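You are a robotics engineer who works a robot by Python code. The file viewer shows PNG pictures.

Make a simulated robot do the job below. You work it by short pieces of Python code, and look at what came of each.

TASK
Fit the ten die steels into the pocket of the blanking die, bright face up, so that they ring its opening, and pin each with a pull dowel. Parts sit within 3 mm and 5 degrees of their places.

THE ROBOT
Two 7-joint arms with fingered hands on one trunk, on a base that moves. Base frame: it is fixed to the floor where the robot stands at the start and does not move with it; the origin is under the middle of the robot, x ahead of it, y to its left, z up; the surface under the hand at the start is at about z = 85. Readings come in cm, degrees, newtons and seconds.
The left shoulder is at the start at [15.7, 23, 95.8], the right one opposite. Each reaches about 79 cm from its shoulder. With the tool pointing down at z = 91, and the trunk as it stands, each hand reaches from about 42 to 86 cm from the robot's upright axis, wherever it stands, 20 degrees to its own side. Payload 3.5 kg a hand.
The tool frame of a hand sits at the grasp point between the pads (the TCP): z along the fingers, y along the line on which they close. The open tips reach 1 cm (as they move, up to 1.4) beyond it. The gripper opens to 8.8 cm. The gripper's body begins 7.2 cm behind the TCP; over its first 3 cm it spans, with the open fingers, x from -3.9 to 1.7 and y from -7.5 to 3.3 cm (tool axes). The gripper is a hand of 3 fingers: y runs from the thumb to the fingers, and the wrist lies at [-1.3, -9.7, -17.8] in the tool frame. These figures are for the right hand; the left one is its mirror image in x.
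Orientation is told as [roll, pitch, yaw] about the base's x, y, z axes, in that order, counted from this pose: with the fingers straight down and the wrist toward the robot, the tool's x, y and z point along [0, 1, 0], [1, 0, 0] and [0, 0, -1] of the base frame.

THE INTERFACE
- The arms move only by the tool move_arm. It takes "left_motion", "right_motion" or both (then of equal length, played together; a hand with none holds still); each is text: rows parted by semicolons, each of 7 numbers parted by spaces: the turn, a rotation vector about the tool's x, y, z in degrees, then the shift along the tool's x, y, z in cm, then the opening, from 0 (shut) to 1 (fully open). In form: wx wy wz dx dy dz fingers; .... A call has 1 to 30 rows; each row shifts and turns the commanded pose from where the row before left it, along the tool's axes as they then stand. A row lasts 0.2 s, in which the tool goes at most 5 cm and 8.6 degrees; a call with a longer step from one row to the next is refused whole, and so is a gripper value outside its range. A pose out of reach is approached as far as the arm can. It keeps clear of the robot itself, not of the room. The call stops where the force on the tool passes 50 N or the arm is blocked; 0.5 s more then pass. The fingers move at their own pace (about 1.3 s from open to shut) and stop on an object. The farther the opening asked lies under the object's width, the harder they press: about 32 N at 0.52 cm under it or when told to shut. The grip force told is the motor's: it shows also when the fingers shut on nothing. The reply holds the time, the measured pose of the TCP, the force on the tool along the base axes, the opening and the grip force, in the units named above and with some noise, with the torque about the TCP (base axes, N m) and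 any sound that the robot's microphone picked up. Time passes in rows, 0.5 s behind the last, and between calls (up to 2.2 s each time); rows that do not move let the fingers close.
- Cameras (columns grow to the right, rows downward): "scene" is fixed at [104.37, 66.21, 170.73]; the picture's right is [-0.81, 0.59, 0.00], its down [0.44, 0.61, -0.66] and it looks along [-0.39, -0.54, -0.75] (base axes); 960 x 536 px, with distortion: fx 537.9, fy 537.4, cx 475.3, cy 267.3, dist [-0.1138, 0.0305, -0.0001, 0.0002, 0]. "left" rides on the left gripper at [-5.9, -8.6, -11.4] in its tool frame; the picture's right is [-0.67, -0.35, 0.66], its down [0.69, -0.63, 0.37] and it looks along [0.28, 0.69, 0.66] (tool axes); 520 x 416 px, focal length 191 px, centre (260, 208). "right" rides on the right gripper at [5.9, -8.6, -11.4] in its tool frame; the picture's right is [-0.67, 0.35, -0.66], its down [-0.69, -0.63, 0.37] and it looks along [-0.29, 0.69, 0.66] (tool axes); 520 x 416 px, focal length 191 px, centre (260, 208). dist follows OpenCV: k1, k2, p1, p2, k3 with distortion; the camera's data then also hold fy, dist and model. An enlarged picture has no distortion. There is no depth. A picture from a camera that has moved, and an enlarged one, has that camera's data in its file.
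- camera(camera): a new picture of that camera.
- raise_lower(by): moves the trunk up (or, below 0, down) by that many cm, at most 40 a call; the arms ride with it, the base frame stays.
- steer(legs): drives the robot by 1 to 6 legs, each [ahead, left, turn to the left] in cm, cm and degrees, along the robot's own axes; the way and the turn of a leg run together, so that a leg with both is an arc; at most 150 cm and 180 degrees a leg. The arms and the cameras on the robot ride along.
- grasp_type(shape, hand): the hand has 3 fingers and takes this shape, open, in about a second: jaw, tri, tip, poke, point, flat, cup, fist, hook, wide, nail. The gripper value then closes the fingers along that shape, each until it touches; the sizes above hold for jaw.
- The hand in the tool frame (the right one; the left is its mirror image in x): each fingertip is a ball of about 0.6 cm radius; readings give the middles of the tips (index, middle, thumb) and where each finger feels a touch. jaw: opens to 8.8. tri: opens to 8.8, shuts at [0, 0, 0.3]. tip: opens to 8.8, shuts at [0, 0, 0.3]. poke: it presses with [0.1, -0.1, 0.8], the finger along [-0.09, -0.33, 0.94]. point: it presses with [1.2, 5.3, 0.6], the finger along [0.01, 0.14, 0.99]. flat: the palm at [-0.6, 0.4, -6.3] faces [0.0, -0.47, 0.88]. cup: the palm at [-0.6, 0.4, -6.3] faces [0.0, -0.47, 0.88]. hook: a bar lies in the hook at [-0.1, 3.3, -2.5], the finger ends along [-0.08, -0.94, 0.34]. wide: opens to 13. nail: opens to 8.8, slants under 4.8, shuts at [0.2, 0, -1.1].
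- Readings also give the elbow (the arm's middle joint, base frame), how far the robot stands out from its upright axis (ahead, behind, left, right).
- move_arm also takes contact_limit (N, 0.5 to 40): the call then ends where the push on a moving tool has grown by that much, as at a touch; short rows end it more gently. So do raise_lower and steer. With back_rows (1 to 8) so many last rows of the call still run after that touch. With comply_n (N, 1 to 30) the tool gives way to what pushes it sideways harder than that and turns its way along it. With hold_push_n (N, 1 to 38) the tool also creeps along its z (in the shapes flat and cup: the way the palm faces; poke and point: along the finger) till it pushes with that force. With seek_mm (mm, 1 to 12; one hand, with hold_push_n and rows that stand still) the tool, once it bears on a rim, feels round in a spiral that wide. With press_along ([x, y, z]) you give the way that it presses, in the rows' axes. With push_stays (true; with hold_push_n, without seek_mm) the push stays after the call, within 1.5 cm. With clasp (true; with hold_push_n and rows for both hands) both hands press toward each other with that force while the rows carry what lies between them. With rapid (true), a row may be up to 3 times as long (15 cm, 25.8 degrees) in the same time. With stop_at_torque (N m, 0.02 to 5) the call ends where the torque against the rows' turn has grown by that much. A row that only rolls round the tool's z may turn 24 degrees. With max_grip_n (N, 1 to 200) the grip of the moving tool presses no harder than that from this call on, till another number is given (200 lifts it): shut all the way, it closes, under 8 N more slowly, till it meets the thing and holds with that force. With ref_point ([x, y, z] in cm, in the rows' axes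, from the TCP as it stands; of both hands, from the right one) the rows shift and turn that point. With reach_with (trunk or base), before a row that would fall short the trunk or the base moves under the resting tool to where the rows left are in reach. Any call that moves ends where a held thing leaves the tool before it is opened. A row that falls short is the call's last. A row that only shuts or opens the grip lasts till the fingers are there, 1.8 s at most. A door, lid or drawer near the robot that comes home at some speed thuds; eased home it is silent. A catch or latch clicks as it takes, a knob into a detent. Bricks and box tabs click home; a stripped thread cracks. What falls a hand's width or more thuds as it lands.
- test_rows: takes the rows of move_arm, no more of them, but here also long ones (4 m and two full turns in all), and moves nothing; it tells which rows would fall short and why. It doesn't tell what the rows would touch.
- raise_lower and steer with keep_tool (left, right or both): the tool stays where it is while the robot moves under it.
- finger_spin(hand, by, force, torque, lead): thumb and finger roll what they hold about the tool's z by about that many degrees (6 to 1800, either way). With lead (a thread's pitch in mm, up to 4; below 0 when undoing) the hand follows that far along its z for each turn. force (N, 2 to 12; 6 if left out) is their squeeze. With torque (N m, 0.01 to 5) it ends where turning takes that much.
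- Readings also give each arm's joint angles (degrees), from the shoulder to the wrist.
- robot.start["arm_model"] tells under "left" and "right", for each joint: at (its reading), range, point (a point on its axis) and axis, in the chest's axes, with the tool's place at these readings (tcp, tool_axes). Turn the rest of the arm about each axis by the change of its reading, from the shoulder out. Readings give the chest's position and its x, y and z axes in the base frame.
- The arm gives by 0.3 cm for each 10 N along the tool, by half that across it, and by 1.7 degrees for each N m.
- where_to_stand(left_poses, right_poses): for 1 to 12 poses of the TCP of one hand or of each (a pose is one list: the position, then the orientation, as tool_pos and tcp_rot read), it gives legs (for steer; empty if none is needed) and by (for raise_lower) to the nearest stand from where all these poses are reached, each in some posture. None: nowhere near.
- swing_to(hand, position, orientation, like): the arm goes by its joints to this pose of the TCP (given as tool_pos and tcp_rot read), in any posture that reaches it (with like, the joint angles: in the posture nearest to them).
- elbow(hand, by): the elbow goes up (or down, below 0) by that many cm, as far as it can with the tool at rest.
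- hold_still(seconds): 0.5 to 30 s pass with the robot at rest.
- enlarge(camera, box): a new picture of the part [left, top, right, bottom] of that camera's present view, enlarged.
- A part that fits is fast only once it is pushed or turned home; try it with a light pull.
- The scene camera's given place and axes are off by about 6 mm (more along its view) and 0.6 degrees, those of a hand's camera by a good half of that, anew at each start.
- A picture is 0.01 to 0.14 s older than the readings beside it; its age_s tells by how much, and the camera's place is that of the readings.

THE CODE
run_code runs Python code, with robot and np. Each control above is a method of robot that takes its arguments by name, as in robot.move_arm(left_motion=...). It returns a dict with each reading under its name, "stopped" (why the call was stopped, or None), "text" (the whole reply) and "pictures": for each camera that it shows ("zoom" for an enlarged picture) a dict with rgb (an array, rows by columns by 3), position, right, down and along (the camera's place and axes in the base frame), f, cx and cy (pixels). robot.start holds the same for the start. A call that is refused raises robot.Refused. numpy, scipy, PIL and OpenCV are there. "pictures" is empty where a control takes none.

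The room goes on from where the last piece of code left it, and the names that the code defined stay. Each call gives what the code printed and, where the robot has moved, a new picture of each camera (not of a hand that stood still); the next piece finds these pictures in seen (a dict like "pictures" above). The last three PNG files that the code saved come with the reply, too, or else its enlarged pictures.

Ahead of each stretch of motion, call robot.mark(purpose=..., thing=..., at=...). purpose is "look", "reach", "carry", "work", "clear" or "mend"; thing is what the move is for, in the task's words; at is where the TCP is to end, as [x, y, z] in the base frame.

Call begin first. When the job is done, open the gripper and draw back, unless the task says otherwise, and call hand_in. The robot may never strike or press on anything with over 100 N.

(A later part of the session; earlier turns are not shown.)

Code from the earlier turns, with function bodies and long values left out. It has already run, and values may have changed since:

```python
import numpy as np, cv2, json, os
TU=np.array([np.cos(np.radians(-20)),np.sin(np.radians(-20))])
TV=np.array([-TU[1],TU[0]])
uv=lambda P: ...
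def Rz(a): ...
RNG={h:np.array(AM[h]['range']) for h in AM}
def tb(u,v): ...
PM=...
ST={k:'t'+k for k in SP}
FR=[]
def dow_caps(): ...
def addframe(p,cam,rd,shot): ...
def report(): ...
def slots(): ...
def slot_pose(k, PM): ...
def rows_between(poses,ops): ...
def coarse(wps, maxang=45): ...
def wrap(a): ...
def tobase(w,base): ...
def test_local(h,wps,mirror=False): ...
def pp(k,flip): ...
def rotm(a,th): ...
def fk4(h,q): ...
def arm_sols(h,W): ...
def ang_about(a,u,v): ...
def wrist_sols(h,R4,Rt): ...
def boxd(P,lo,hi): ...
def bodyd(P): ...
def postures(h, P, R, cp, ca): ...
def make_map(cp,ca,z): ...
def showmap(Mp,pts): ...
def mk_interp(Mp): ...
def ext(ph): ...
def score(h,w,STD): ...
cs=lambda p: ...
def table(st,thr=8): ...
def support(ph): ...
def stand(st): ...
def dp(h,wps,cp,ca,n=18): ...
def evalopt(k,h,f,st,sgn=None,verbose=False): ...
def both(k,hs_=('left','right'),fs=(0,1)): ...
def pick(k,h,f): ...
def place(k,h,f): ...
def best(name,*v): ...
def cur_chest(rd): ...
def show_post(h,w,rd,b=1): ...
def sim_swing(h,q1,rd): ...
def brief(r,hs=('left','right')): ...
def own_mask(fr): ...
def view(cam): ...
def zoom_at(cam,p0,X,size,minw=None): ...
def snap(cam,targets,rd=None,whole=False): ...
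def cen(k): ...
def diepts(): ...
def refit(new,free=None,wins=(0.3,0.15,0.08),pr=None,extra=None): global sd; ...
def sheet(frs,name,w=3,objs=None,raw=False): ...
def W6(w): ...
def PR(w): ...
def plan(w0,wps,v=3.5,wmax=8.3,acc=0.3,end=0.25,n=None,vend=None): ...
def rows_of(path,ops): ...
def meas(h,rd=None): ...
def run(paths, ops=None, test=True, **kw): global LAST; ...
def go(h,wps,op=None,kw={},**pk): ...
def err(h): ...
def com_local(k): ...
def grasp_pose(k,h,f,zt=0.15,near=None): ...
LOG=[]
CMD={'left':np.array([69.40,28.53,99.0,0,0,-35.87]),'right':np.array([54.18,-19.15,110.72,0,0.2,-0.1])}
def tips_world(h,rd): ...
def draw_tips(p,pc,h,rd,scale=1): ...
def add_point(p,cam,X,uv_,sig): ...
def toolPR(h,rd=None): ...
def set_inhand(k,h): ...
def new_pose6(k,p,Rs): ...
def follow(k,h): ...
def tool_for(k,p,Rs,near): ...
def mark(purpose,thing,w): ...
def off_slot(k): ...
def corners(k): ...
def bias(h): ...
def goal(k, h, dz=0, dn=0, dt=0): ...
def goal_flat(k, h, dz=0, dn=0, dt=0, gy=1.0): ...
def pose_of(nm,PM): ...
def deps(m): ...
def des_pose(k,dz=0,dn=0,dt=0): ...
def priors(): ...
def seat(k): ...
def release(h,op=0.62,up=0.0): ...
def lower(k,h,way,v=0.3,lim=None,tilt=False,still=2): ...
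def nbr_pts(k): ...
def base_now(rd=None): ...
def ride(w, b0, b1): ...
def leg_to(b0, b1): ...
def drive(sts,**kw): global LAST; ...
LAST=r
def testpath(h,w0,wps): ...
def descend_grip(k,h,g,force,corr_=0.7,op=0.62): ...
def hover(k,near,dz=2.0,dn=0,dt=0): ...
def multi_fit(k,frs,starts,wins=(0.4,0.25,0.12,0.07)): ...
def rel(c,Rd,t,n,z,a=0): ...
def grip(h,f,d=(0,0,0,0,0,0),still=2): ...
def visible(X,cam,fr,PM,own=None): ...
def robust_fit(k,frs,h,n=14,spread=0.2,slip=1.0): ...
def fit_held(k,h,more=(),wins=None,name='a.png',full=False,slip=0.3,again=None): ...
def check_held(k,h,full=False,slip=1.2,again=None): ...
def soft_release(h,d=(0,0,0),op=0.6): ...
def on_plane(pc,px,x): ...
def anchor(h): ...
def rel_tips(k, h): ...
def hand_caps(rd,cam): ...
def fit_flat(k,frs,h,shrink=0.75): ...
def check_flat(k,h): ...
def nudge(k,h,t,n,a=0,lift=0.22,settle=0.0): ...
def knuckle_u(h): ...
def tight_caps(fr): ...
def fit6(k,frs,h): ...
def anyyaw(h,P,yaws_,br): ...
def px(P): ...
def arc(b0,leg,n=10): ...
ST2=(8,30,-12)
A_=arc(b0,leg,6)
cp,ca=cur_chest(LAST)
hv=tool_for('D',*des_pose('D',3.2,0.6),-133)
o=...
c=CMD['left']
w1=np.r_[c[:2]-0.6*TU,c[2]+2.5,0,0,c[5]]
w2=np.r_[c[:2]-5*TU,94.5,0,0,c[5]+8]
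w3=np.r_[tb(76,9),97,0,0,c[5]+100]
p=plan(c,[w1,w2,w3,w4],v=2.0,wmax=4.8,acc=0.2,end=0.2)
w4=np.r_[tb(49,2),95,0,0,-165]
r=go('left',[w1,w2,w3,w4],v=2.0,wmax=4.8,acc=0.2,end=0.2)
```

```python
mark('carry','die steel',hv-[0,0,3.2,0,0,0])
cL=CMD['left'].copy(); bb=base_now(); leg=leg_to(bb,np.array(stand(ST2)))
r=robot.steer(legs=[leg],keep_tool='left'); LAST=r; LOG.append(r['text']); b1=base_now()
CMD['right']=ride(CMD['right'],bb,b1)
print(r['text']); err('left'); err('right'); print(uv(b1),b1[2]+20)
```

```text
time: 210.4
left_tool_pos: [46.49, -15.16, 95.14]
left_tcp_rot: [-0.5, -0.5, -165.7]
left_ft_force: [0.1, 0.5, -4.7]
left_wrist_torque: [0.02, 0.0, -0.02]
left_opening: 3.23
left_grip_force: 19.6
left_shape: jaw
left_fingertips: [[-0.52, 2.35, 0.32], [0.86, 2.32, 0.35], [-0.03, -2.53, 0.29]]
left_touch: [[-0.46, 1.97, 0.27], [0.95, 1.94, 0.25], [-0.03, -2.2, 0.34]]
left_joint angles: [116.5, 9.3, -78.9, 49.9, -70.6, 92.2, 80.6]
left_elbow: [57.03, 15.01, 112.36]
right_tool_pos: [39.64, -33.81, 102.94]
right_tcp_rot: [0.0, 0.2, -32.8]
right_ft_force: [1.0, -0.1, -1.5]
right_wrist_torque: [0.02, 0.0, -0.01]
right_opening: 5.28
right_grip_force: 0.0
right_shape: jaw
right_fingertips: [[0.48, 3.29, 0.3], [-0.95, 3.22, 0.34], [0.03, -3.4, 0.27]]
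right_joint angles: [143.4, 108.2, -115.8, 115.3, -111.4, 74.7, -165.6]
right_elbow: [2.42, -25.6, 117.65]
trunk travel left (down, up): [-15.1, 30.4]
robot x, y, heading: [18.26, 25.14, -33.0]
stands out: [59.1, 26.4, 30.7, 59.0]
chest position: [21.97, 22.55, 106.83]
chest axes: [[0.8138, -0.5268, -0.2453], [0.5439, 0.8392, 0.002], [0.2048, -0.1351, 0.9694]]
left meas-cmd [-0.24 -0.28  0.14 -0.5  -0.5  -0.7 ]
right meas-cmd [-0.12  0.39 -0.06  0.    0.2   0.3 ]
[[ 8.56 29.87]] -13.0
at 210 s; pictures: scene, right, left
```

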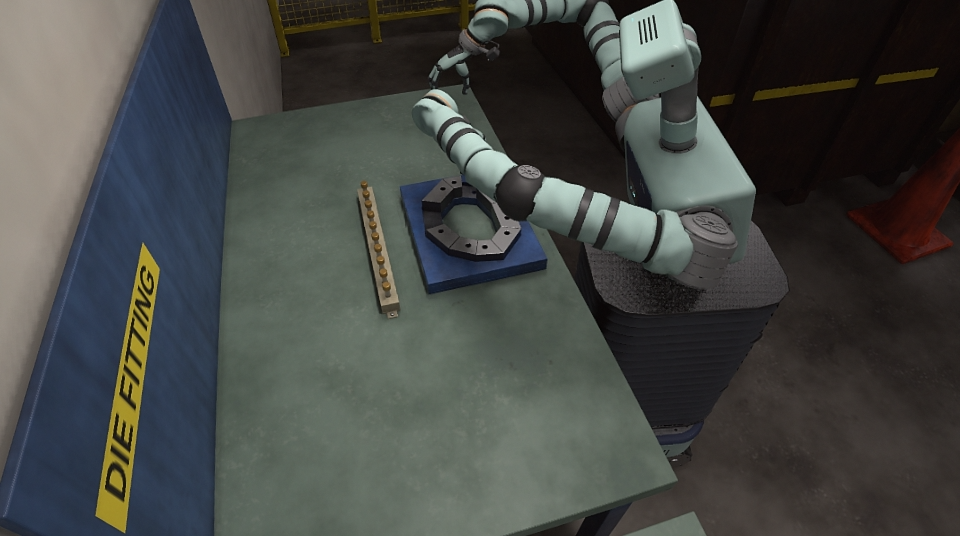

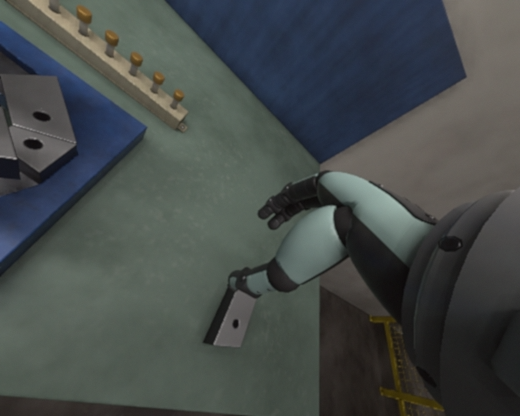

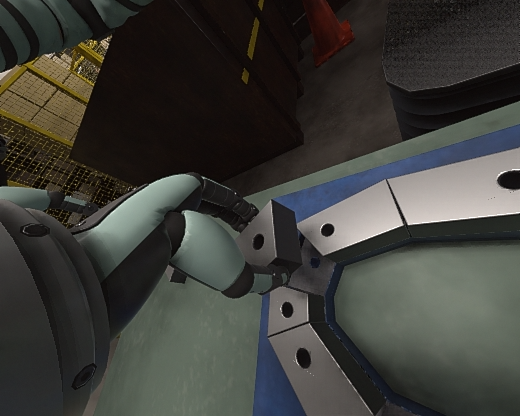

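```python
anchor('left'); anchor('right')
new=fit_held('D','left',more=nbr_pts('D')+[(cen('E'),12)],slip=0.5)
sc=snap('scene',[(cen('E'),12),(cen('G'),12)])
rr=snap('right',[(cen('A'),14),(cen('F'),14)])
s_=refit(new+sc+rr,free=[ST['E'],ST['F'],ST['I'],ST['G'],ST['D'],'n%d'%new[0]['shot'],'n%d'%rr[0]['shot']],wins=(0.2,0.12,0.07))
for k in 'EFIG': off_slot(k); print(s_[ST[k]])
print(PM['n%d'%rr[0]['shot']],PM['n%d'%new[0]['shot']])
sheet(new[:4],'a.png',w=2); sheet(sc+rr,'b.png',w=2)
```

```text
[np.int64(72), np.int64(72), np.int64(72), np.int64(72), np.int64(72), np.int64(72), np.int64(72), np.int64(72), np.int64(72), np.int64(72), np.int64(72), np.int64(72), np.int64(72), np.int64(72), np.int64(45)]
[np.int64(72), np.int64(72), np.int64(72), np.int64(72), np.int64(72), np.int64(72), np.int64(72)]
left 229 0.020; left 211 0.027; left 255 0.024; left 200 0.026; scene 128 0.027; 
pD47 [ 46.74 -15.78  95.91] [  0.66  -4.65 103.89] sd [0.03 0.03 0.05] [0.39 0.34 0.36] shot [ 0.   -0.25 -0.24] [-0.04  0.12  0.11]
 in hand [ 0.66 -0.08 -0.78] moved [0.12 0.06 0.38] [-0.1  -4.19 -0.05]
left 244 0.011; left 262 0.010; left 241 0.010; left 253 0.011; scene 200 0.018; scene 408 0.014; scene 503 0.013; right 59 0.006; right 161 0.010; 
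E off its place (t,n,z) [0.01 0.03 0.  ] turn [0.   0.   0.02]
[0.01 0.01 0.  ]
F off its place (t,n,z) [-0.02  0.04  0.  ] turn [ 0.    0.   -0.49]
[0.01 0.01 0.  ]
I off its place (t,n,z) [-0.03 -0.12  0.  ] turn [ 0.    0.   -0.27]
[0.01 0.01 0.  ]
G off its place (t,n,z) [ 0.04 -0.09  0.  ] turn [ 0.    0.   -0.51]
[0.01 0.01 0.  ]
[-0.    0.   -0.    0.08 -0.03  0.04] [-0.   -0.   -0.   -0.13  0.08  0.07]
at 210 s; pictures: a.png, b.png
```

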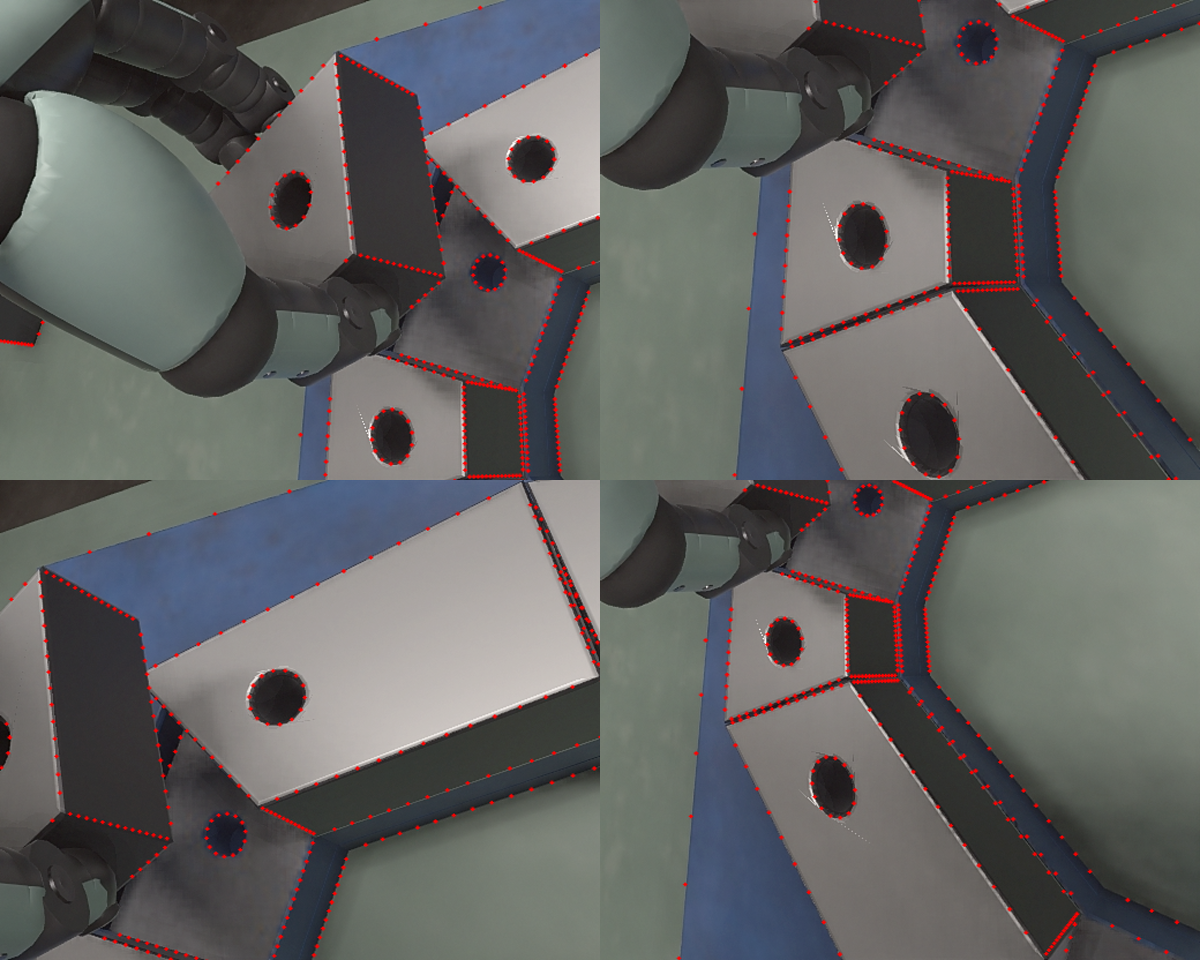

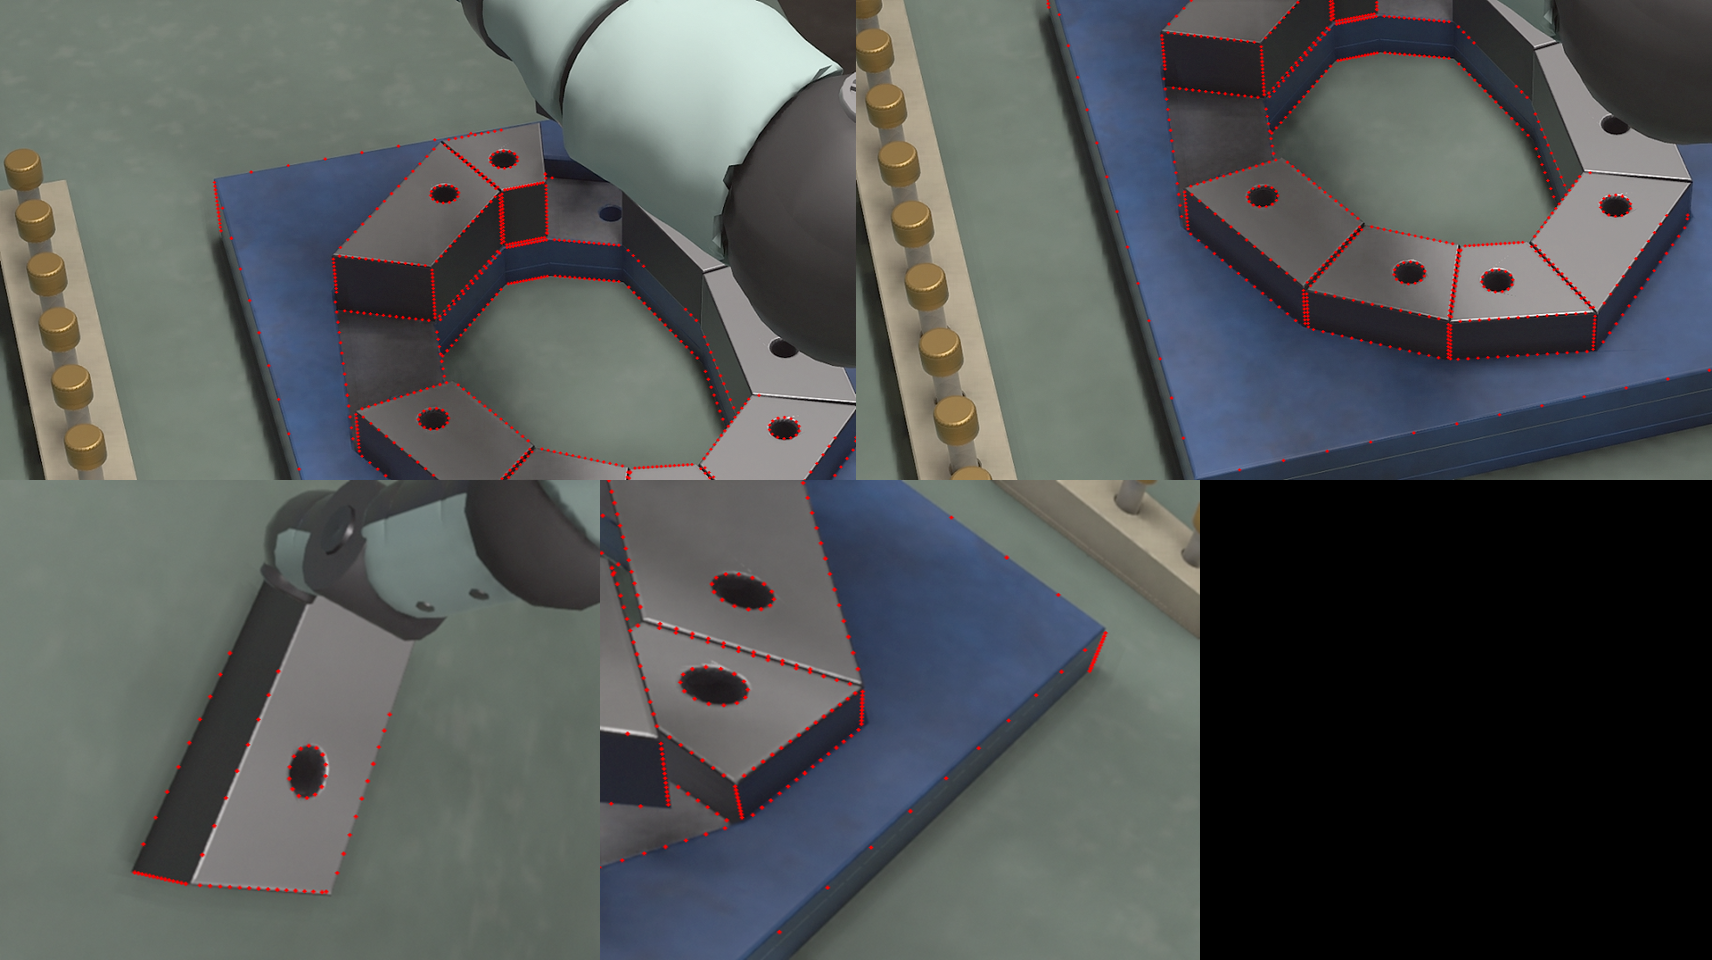

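```python
set_inhand('D','left')
g1=goal('D','left',4.0,1.2,0.1); g2=goal('D','left',1.8,1.0,0.1); print(CMD['left'],g1,g2)
mark('carry','die steel',goal('D','left'))
p=plan(CMD['left'],[g1,g2],v=0.8,wmax=4.5,acc=0.25,end=0.25); print(p)
```

```text
[  46.53  -15.12   95.      0.      0.   -165.49] [  45.64  -15.79   93.24    4.25    0.08 -132.91] [  45.78  -15.64   91.04    4.25    0.08 -132.91]
[[  46.53  -15.12   95.      0.      0.   -165.49]
 [  46.49  -15.14   94.99    0.14    0.   -164.45]
 [  46.43  -15.19   94.96    0.41    0.01 -162.36]
 [  46.34  -15.26   94.9     0.82    0.02 -159.22]
 [  46.22  -15.35   94.81    1.36    0.03 -155.05]
 [  46.11  -15.44   94.69    1.91    0.04 -150.87]
 [  46.    -15.53   94.53    2.45    0.05 -146.69]
 [  45.88  -15.61   94.34    3.      0.06 -142.51]
 [  45.78  -15.69   94.08    3.54    0.07 -138.34]
 [  45.67  -15.76   93.65    4.08    0.08 -134.16]
 [  45.64  -15.78   92.9     4.25    0.08 -132.91]
 [  45.67  -15.75   92.15    4.25    0.08 -132.91]
 [  45.71  -15.71   91.6     4.25    0.08 -132.91]
 [  45.75  -15.66   91.23    4.25    0.08 -132.91]
 [  45.78  -15.64   91.04    4.25    0.08 -132.91]]
at 210 s; pictures: none, as the robot has not moved
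```

```python
r=run({'left':np.vstack([p,p[-1:],p[-1:]])},contact_limit=12); brief(r,['left']); err('left')
new=check_held('D','left',slip=0.3)
```

```text
t 214.7 stopped None {}
left [45.69, -15.5, 91.26] [3.5, -0.4, -133.3] F [-0.2, -0.2, -4.8] T [0.02, -0.01, -0.02] open 3.16 grip 20.3 
   q [113.6, 20.0, -83.3, 78.9, -81.3, 54.0, 140.2] tips [[-0.37, 2.27, 0.31], [0.86, 2.32, 0.35], [-0.1, -2.51, 0.33]]
   left_mean force [0.07, 0.1, -4.48]
   left_touch [[-0.46, 1.97, 0.29], [0.93, 1.91, 0.23], [0.03, -2.21, 0.31]]
   right_mean force [-0.41, 0.06, -0.04]
   left joints allow a turn about the tool's z of [50.0, -10.0]
left meas-cmd [-0.09  0.14  0.22 -0.75 -0.48 -0.39]
[np.int64(52), np.int64(52), np.int64(52), np.int64(52), np.int64(52), np.int64(52), np.int64(52), np.int64(52), np.int64(52), np.int64(52), np.int64(52), np.int64(52), np.int64(51), np.int64(50), np.int64(14)]
[np.int64(52), np.int64(52), np.int64(52), np.int64(52), np.int64(52), np.int64(52), np.int64(52)]
left 181 0.007; left 215 0.009; left 200 0.007; scene 207 0.014; 
pD48 [ 46.2  -15.85  92.15] [  0.35  -0.96 136.76] sd [0.01 0.05 0.05] [0.46 0.38 0.43] shot [ 0.02 -0.    0.01] [-0.1  -0.04  0.05]
 in hand [ 0.66 -0.08 -0.85] moved [-0.01 -0.01 -0.  ] [-0.37 -0.71  0.1 ]
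D off its place (t,n,z) [0.29 0.91 1.87] turn [ 0.35 -0.96 -0.27]
bottom corners off (t,n,z)
 [[0.35 0.94 1.85]
 [0.35 0.91 1.95]
 [0.33 0.92 1.89]
 [0.33 0.93 1.83]]
at 215 s; pictures: scene, left, a.png
```

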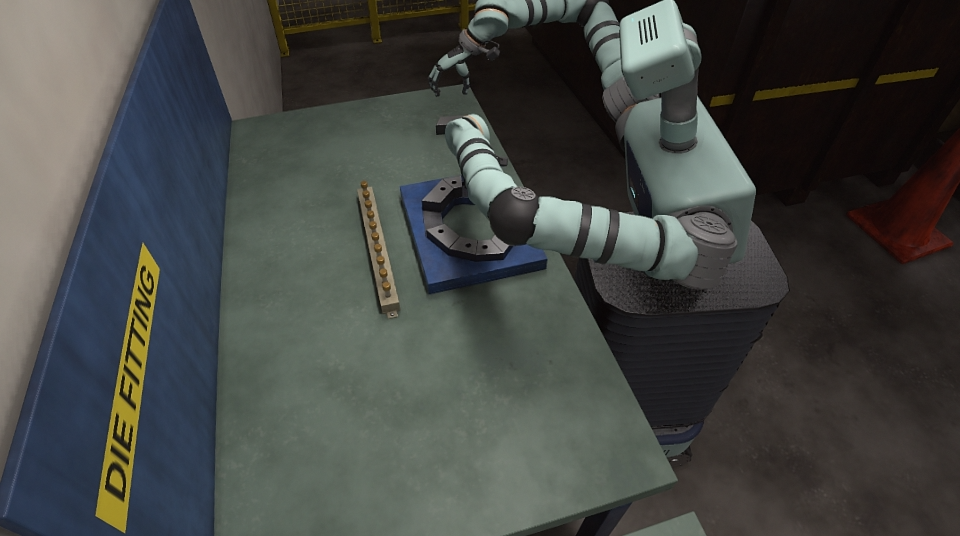

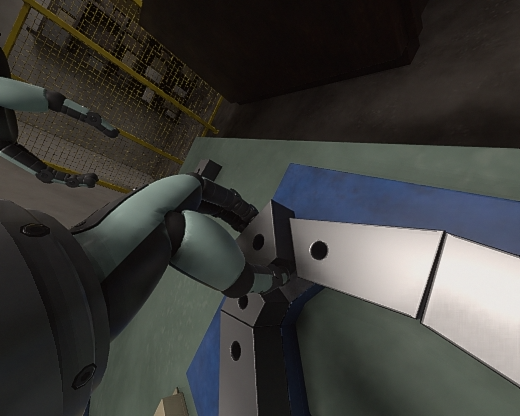

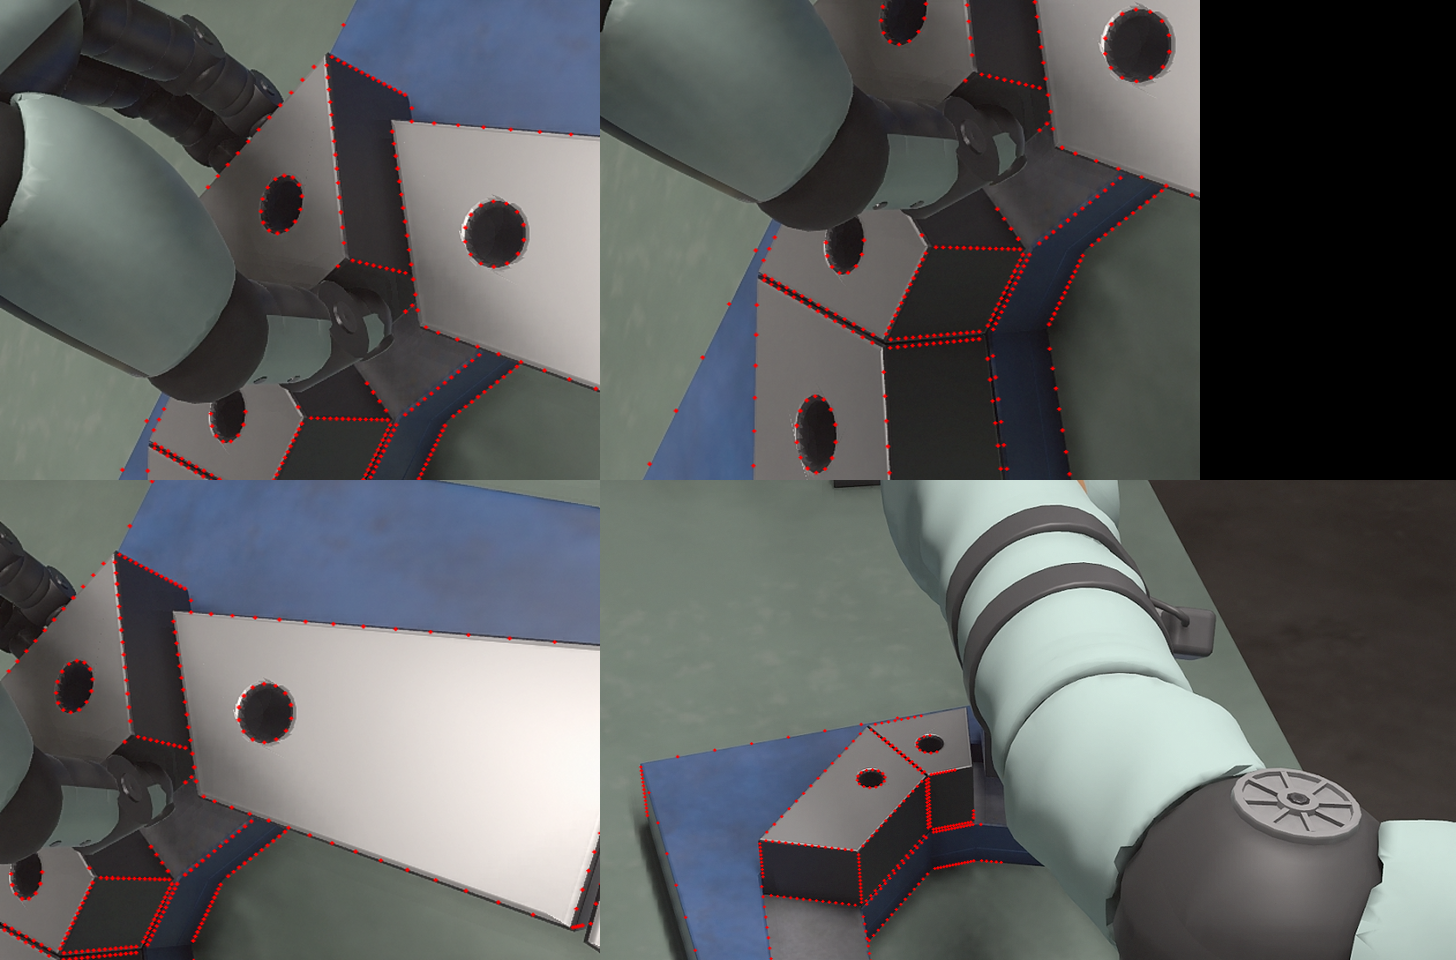

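```python
r=lower('D','left',[(1.65,0.45,0.02),(1.45,0.02,-0.02),(1.0,0.0,-0.02),(0.45,0.0,-0.02)],v=0.3,lim=6,tilt=True)
new=check_held('D','left',slip=0.2)
```

```text
t 217.1 stopped None {}
left [46.56, -15.27, 89.84] [4.4, 0.4, -133.1] F [-1.1, 1.8, -3.8] T [0.02, 0.0, -0.01] open 3.21 grip 19.8 
   q [112.6, 20.7, -84.6, 79.9, -82.6, 52.4, 140.9] tips [[-0.32, 2.22, 0.35], [0.86, 2.32, 0.35], [0.04, -2.45, 0.26]]
   left_mean force [-0.5, 1.59, -3.45]
   left_touch [[-0.41, 1.93, 0.33], [0.92, 1.87, 0.29], [0.01, -2.19, 0.26]]
   right_mean force [0.38, 0.01, 0.08]
   left joints allow a turn about the tool's z of [50.0, -10.0]
left meas-cmd [-0.08 -0.07  0.23 -0.81 -0.03 -0.46]
[np.int64(42), np.int64(42), np.int64(42), np.int64(42), np.int64(42), np.int64(42), np.int64(42), np.int64(42), np.int64(42), np.int64(42), np.int64(42), np.int64(42), np.int64(26), np.int64(24), np.int64(21)]
[np.int64(42), np.int64(42), np.int64(42), np.int64(42), np.int64(42), np.int64(42), np.int64(40)]
left 179 0.006; left 188 0.008; left 173 0.005; scene 211 0.013; 
pD49 [ 47.07 -15.49  90.71] [  0.11  -0.6  136.27] sd [0.01 0.05 0.05] [0.47 0.74 0.69] shot [-0.03  0.03 -0.09] [0.02 0.08 0.14]
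 in hand [ 0.59 -0.19 -0.83] moved [-0.07 -0.11  0.02] [-0.6  -0.54  0.65]
D off its place (t,n,z) [-0.1   0.04  0.44] turn [ 0.1  -0.6  -0.76]
bottom corners off (t,n,z)
 [[-0.04  0.08  0.42]
 [-0.05  0.    0.48]
 [-0.1   0.03  0.45]
 [-0.1   0.07  0.42]]
at 217 s; pictures: scene, left, a.png
```

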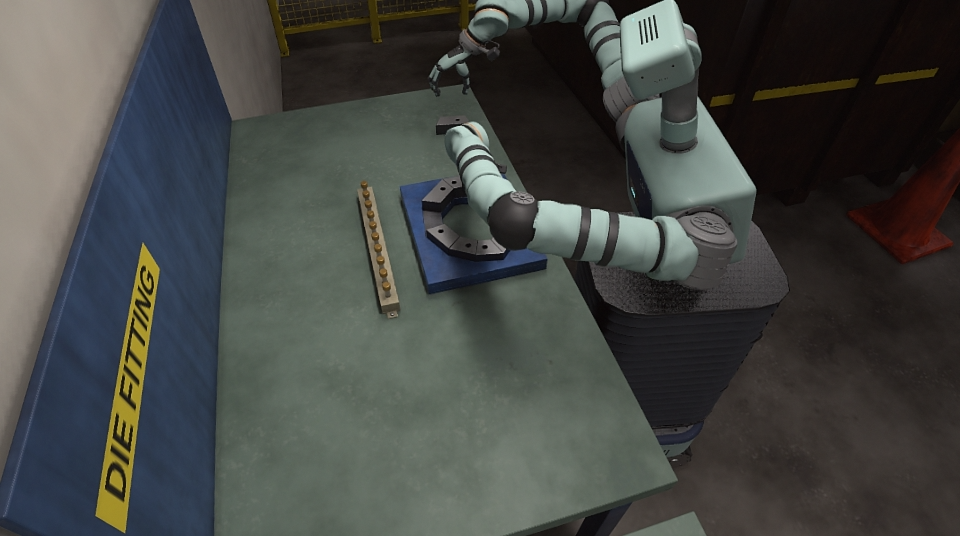

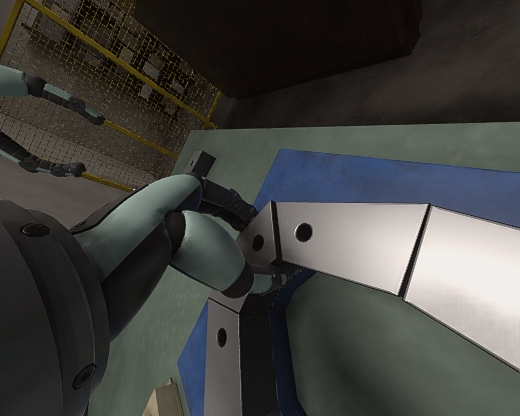

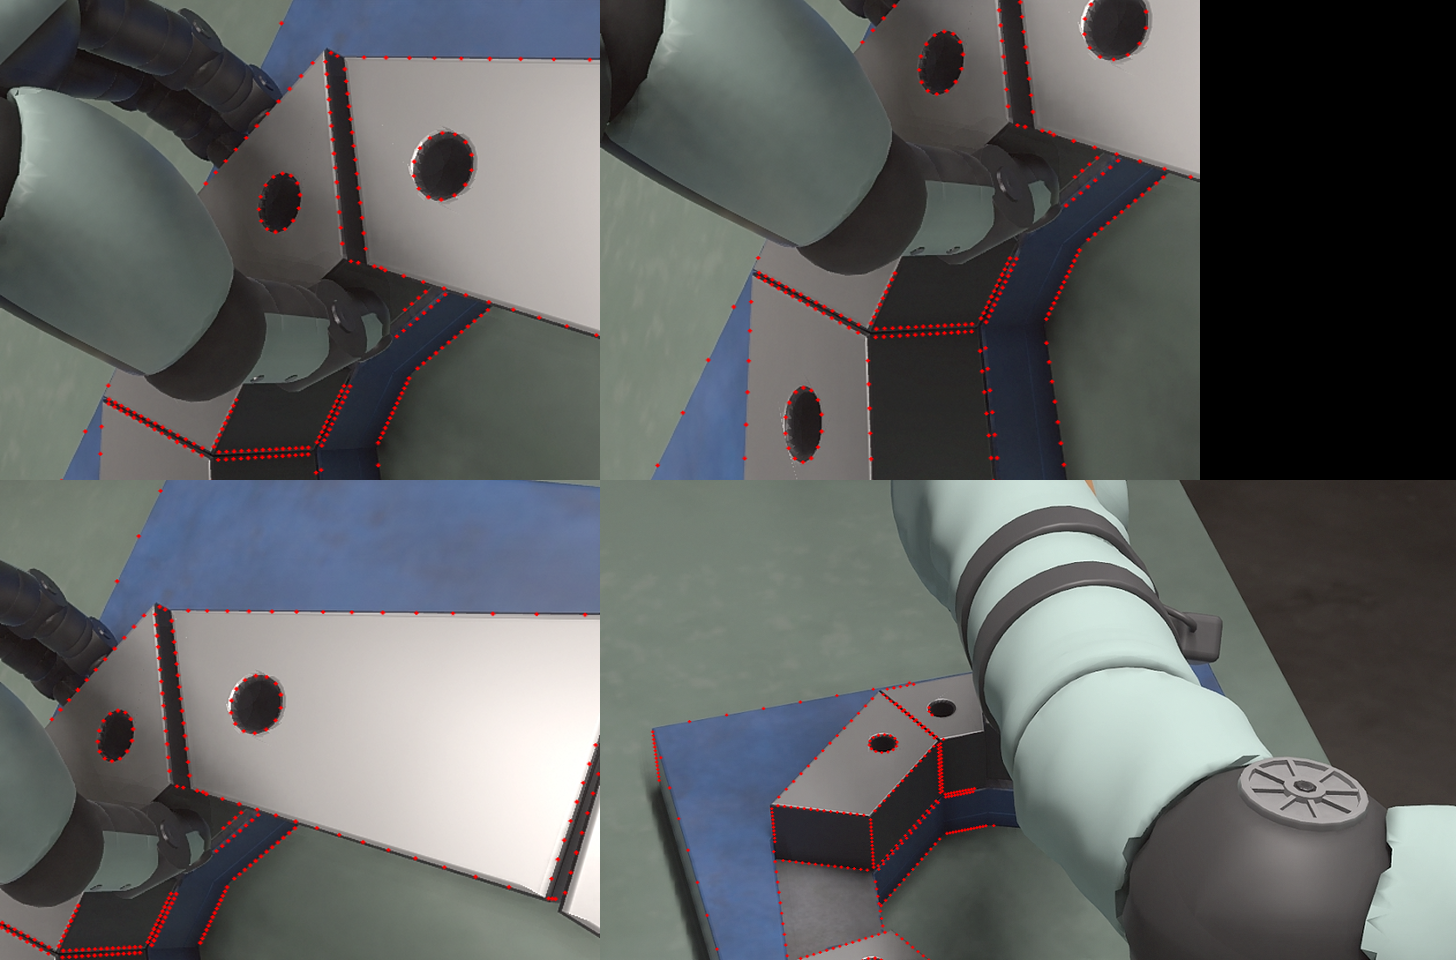

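```python
r=lower('D','left',[(0.3,0.0,0.02),(-0.25,0.0,0.02)],v=0.25,lim=9,tilt=False,still=3)
set_inhand; new=check_held('D','left',slip=0.2)
```

```text
t 218.9 stopped stopped in row 6 (left hand): the force on the tool changed by as much as was asked; the commanded pose now lies on the row's line, as far along as the tool got {}
left [46.56, -15.17, 89.52] [4.4, 0.1, -132.3] F [0.1, -0.7, -4.0] T [-0.01, 0.04, 0.03] open 3.24 grip 20.1 
   q [112.3, 20.9, -85.0, 80.7, -83.3, 51.2, 142.8] tips [[-0.32, 2.22, 0.35], [0.86, 2.32, 0.35], [0.03, -2.65, 0.26]]
   left_touch [[-0.42, 1.97, 0.39], [0.91, 1.96, 0.29], [-0.04, -2.17, 0.29]]
   left joints allow a turn about the tool's z of [50.0, -10.0]
   stopped in row 6 (left hand) the force on the tool changed by as much as was asked; the commanded pose now lies on the row's line, as far along as the tool got
left meas-cmd [0. 0. 0. 0. 0. 0.]
[np.int64(39), np.int64(39), np.int64(39), np.int64(39), np.int64(39), np.int64(39), np.int64(38), np.int64(38), np.int64(38), np.int64(38), np.int64(38), np.int64(37), np.int64(37), np.int64(36), np.int64(35)]
[np.int64(39), np.int64(38), np.int64(38), np.int64(38), np.int64(36), np.int64(35), np.int64(33)]
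left 166 0.007; left 170 0.009; left 157 0.008; scene 219 0.012; 
pD50 [ 47.08 -15.29  90.44] [ -0.1    2.83 140.76] sd [0.01 0.05 0.05] [0.44 0.82 0.7 ] shot [-0.02  0.01 -0.03] [-0.05  0.13  0.11]
 in hand [ 0.53 -0.26 -0.88] moved [-0.06 -0.07 -0.05] [ 0.86  3.41 -3.65]
D off its place (t,n,z) [ 0.03 -0.11  0.16] turn [-0.19  2.83  3.72]
bottom corners off (t,n,z)
 [[-0.25 -0.29  0.29]
 [-0.27  0.1  -0.01]
 [ 0.   -0.01  0.09]
 [ 0.01 -0.23  0.25]]
at 219 s; pictures: scene, left, a.png
```

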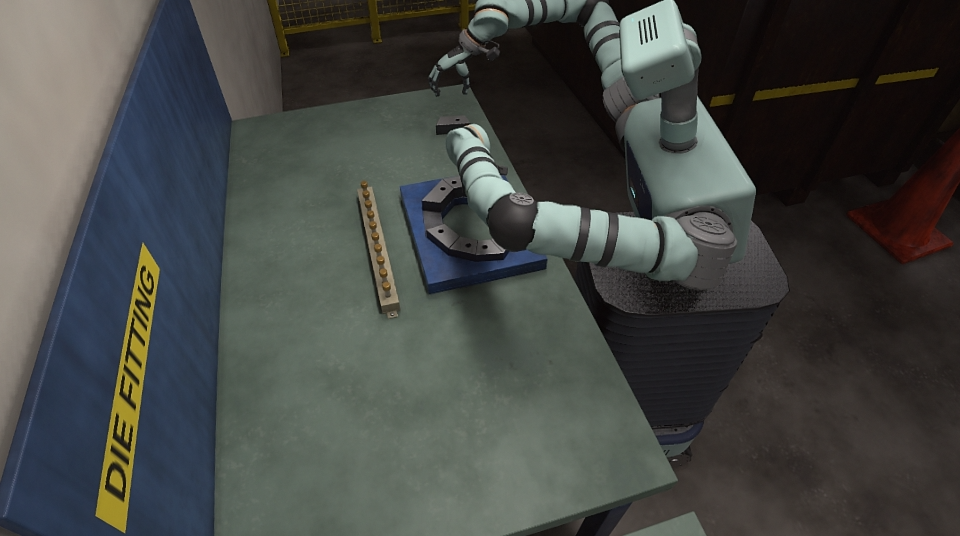

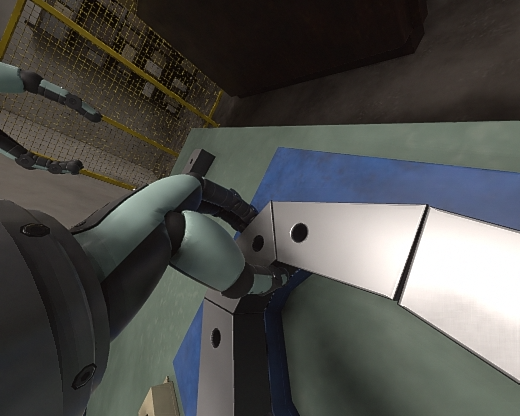

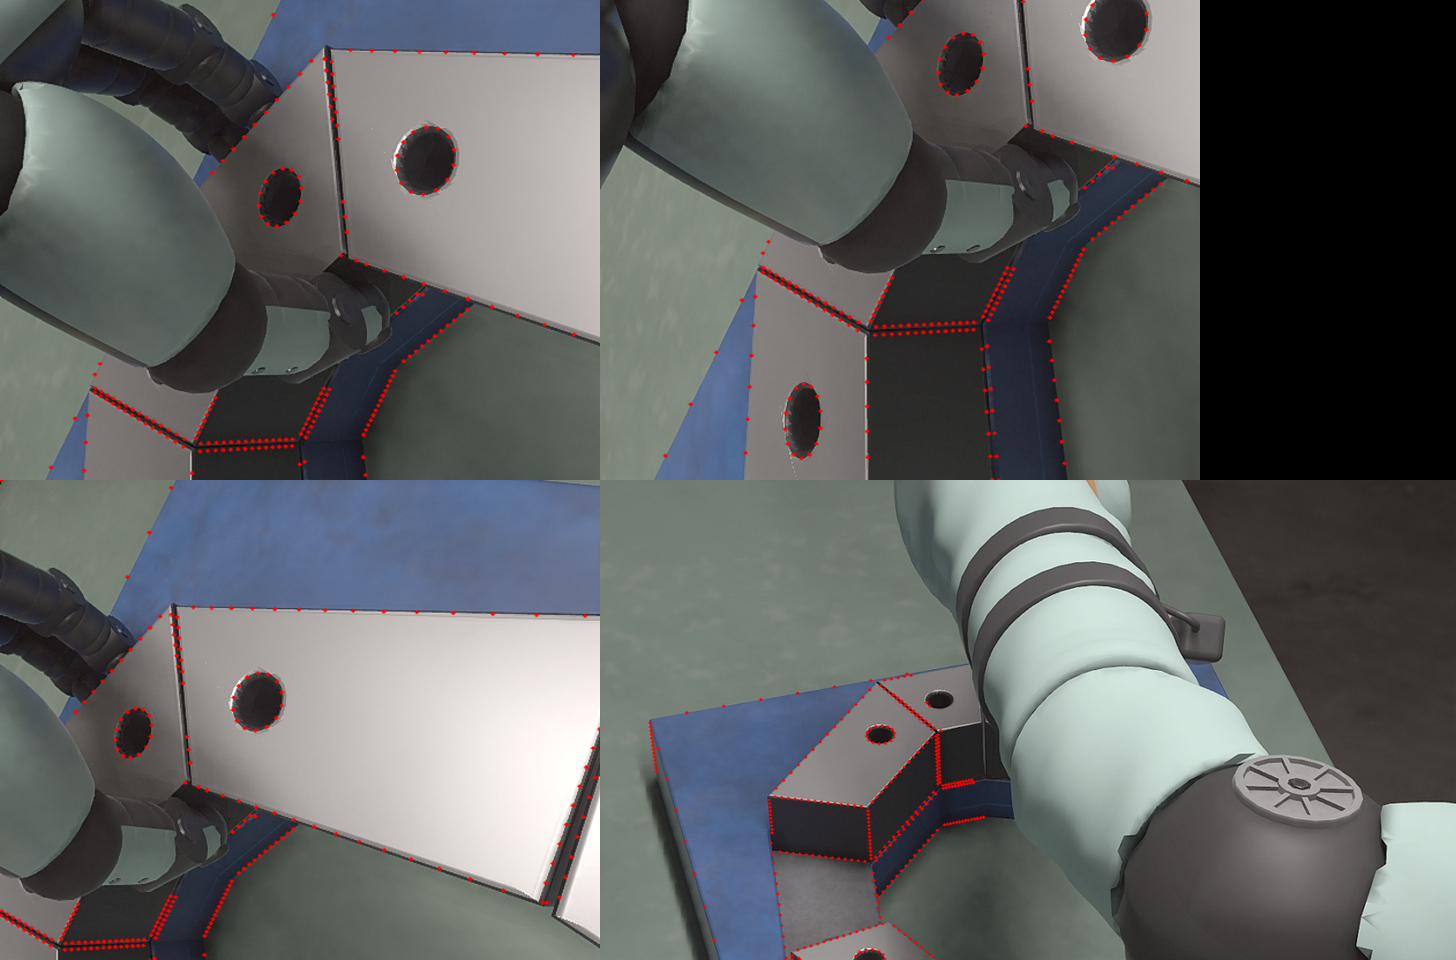

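```python
c=CMD['left'].copy(); print(c)
r=run({'left':np.array([c,c-[0,0,.15,0,0,0],c-[0,0,.3,0,0,0]]+[c-[0,0,.3,0,0,0]]*3)},test=False); brief(r,['left']); err('left')
for fr in new: 
    if fr in FR: FR.remove(fr)
seat('D'); PM[ST['D']]=slot_pose('D',PM).copy()
new=check_flat('D','left')
```

```text
[  46.56  -15.17   89.52    4.4     0.1  -132.3 ]
t 219.9 stopped None {}
left [46.58, -15.17, 89.49] [4.4, -0.2, -132.3] F [-0.4, -0.1, 3.2] T [-0.08, 0.15, -0.02] open 3.28 grip 20.0 
   q [112.0, 20.8, -84.9, 80.5, -83.2, 51.1, 142.4] tips [[-0.32, 2.22, 0.35], [0.86, 2.32, 0.35], [0.03, -2.65, 0.26]]
   left_mean force [-0.47, -0.06, 2.72]
   left_touch [[-0.6, 2.06, 0.51], [0.9, 1.92, 0.39], [0.06, -2.14, 0.23]]
   right_mean force [0.04, -0.04, -0.25]
   left joints allow a turn about the tool's z of [50.0, -10.0]
left meas-cmd [ 0.02  0.    0.27  0.   -0.3   0.  ]
Traceback (most recent call last):
  File "code103", line 5, in <module>
    if fr in FR: FR.remove(fr)
       ^^^^^^^^
ValueError: The truth value of an array with more than one element is ambiguous. Use a.any() or a.all()
at 220 s; pictures: scene
```

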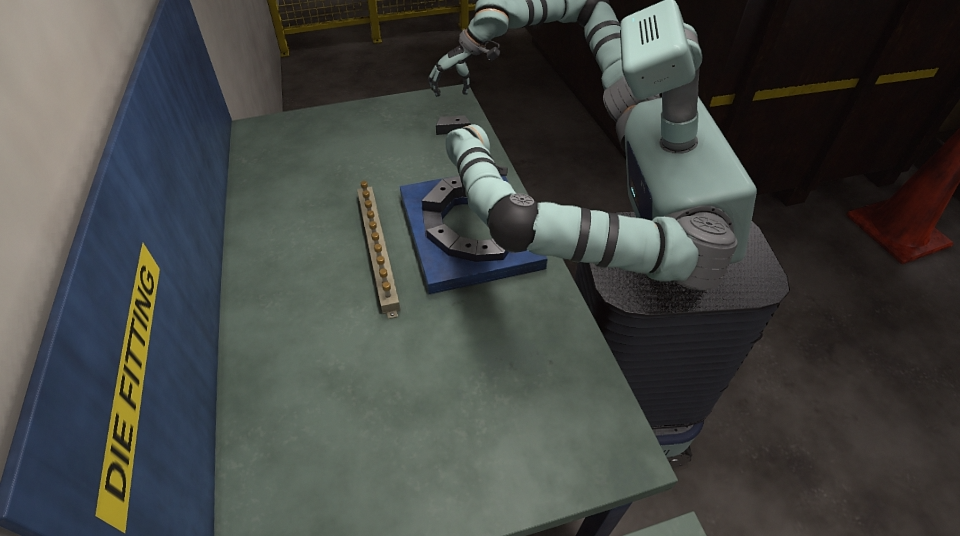

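```python
ids={id(f) for f in new}; FR[:]=[f for f in FR if id(f) not in ids]
seat('D'); PM[ST['D']]=slot_pose('D',PM).copy()
new=check_flat('D','left'); rel_tips('D','left')
```

```text
[99, 99, 99, 96, 96, 96, 96, 96]
left 174 0.007; left 179 0.008; left 166 0.007; scene 216 0.013; 
D off its place (t,n,z) [-0.05  0.02  0.  ] turn [0.   0.   0.84]
sd [0.01 0.01 0.01]
tips in steel frame [[0.74, 2.35, -1.16], [-0.44, 2.45, -1.07], [0.38, -2.52, -1.06]]
at 220 s; pictures: a.png
```

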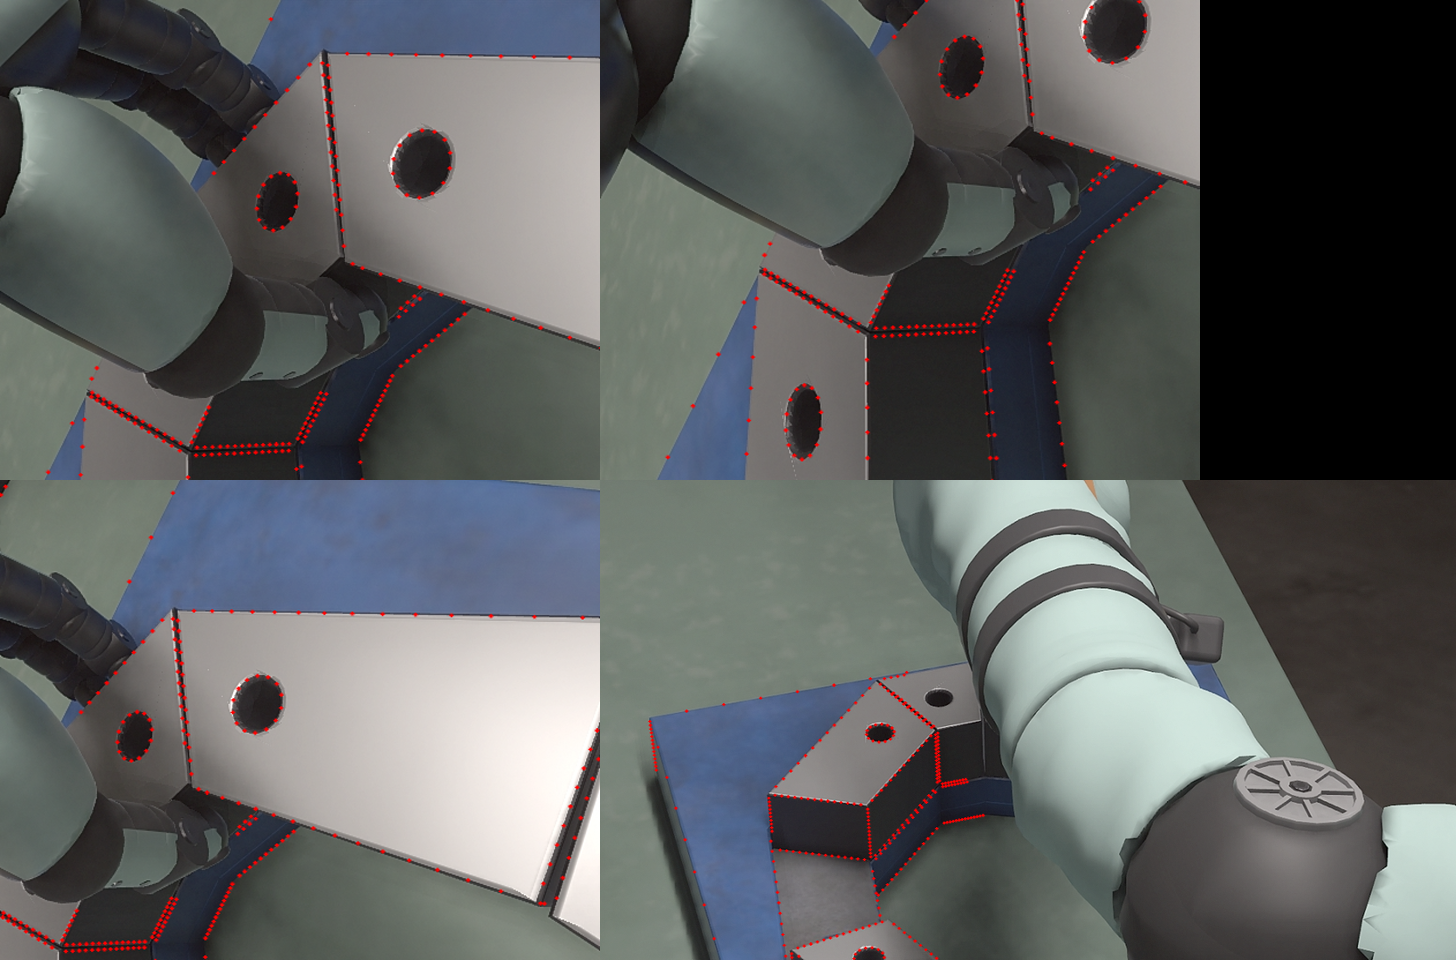

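```python
def rf(x,y,z,a):
    b=base_now(); return np.r_[(Rz(b[2])@[x,y,0])[:2]+b[:2],z,0,0,a+b[2]]
S_=np.array([[*uv(base_now())[0],base_now()[2]+20]])
for w in [(35,45,100,-100),(35,45,100,-60),(40,42,100,-70),(42,38,100,-80),(38,42,98,-90)]:
    w_=rf(*w); print(w,uv(w_[:2]),score('left',[*w_[:3],w_[5]],S_)[0].round())
gA=grasp_pose('A','right',1,zt=1.25,near=-120); print(gA,CMD['right'])
cp,ca=cur_chest(LAST)
o=dp('right',[[*CMD['right'][:3],CMD['right'][5]],[gA[0],gA[1],93,gA[5]+360],[*gA[:3],gA[5]+360]],cp,ca); print([round(x[0]) for x in o],o[1][1].round(),o[1][2].round())
a,b=pp('A',1)
o=dp('right',[[*gA[:3],gA[5]],[gA[0],gA[1],96,gA[5]],[b[0],b[1],96,b[3]-360],[b[0],b[1],89,b[3]-360]],cp,ca); print([round(x[0]) for x in o],o[1][1].round(),o[1][2].round())
```

```text
(35, 45, 100, -100) [[52.85 65.77]] [-0. 30.]
(35, 45, 100, -60) [[52.85 65.77]] [14. 18.]
(40, 42, 100, -70) [[57.04 61.72]] [10. 30.]
(42, 38, 100, -80) [[58.08 57.37]] [13. 39.]
(38, 42, 98, -90) [[55.09 62.17]] [ 5. 34.]
[  33.98  -42.77   86.82    0.      0.   -119.61] [ 39.66 -33.87 103.    -0.     0.   327.11]
[17, 7] [ 158.  107. -133.  114. -110.   72. -165.] [ 125.   85. -133.  102. -132.   92.  -81.]
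[-99, 14] [ 117.   88. -121.  102. -137.   98.  -85.] [ 120.   17. -133.   38.  -67.  135.  -29.]
at 220 s; pictures: none, as the robot has not moved
```

```python
r=release('left',0.58); brief(r,['left'])
gA[5]+=360
cL=CMD['left'].copy(); rest=rf(40,43,100,-80)
pl=plan(cL,[np.r_[cL[:2],cL[2]+3.0,cL[3]*0.8,0,cL[5]],np.r_[cL[:2]+3*TV,97.5,0,0,cL[5]+1],rest],v=3.5)
pr=plan(CMD['right'],[np.r_[gA[:2]+[0.4,0.6],94,0,0,gA[5]+8],np.r_[gA[:2],90.3,0,0,gA[5]],gA],v=2.5,wmax=6.5,n=len(pl)-1)
print(len(pl),len(pr)); print(np.c_[uv(pl[:,:2]),pl[:,2],pl[:,5],uv(pr[:,:2]),pr[:,2],pr[:,5]])
```

```text
t 222.0 stopped None {}
left [46.56, -15.21, 89.32] [4.3, -0.2, -132.3] F [0.2, -0.1, 0.5] T [-0.04, -0.01, -0.03] open 5.26 grip 0.1 
   q [112.0, 20.9, -84.9, 80.5, -83.2, 51.1, 142.3] tips [[-0.44, 3.55, 0.29], [0.84, 3.13, 0.35], [-0.02, -3.18, 0.2]]
   left_mean force [0.43, -0.04, 0.56]
   left_touch [[-0.91, 3.96, 0.91], None, None]
   right_mean force [0.07, 0.01, 0.05]
   left joints allow a turn about the tool's z of [50.0, -10.0]
24 24
[[  48.94    1.67   89.22 -132.3    48.85  -18.26  103.    327.11]
 [  48.94    1.67   90.23 -132.3    48.81  -18.45  102.9   325.66]
 [  48.94    1.67   92.24 -132.3    48.73  -18.81  102.71  322.76]
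 [  48.93    2.52   95.11 -132.01   48.61  -19.37  102.41  318.41]
 [  48.94    4.74   97.52 -131.28   48.48  -19.98  102.06  313.57]
 [  49.19    8.01   98.2  -130.22   48.34  -20.59  101.69  308.74]
 [  49.58   11.32   98.59 -129.17   48.21  -21.2   101.31  303.9 ]
 [  50.02   14.63   98.87 -128.13   48.08  -21.81  100.91  299.07]
 [  50.48   17.95   99.09 -127.09   47.94  -22.42  100.49  294.23]
 [  50.95   21.26   99.27 -126.05   47.81  -23.03  100.04  289.4 ]
 [  51.44   24.58   99.41 -125.01   47.68  -23.63   99.57  284.56]
 [  51.93   27.89   99.53 -123.97   47.55  -24.23   99.07  279.73]
 [  52.43   31.21   99.63 -122.93   47.42  -24.83   98.52  274.9 ]
 [  52.93   34.52   99.72 -121.9    47.29  -25.42   97.93  270.06]
 [  53.44   37.84   99.79 -120.86   47.16  -26.     97.28  265.23]
 [  53.94   41.15   99.85 -119.83   47.03  -26.57   96.54  260.39]
 [  54.45   44.46   99.89 -118.79   46.91  -27.12   95.69  255.56]
 [  54.96   47.78   99.93 -117.76   46.79  -27.64   94.64  250.72]
 [  55.47   51.09   99.96 -116.72   46.68  -28.09   93.22  245.89]
 [  55.98   54.41   99.98 -115.69   46.59  -28.48   91.47  241.48]
 [  56.5    57.72   99.99 -114.65   46.56  -28.57   89.61  240.39]
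 [  56.88   60.21  100.   -113.88   46.56  -28.57   88.22  240.39]
 [  57.13   61.86  100.   -113.36   46.56  -28.57   87.29  240.39]
 [  57.26   62.69  100.   -113.1    46.56  -28.57   86.82  240.39]]
at 222 s; pictures: scene, left
```

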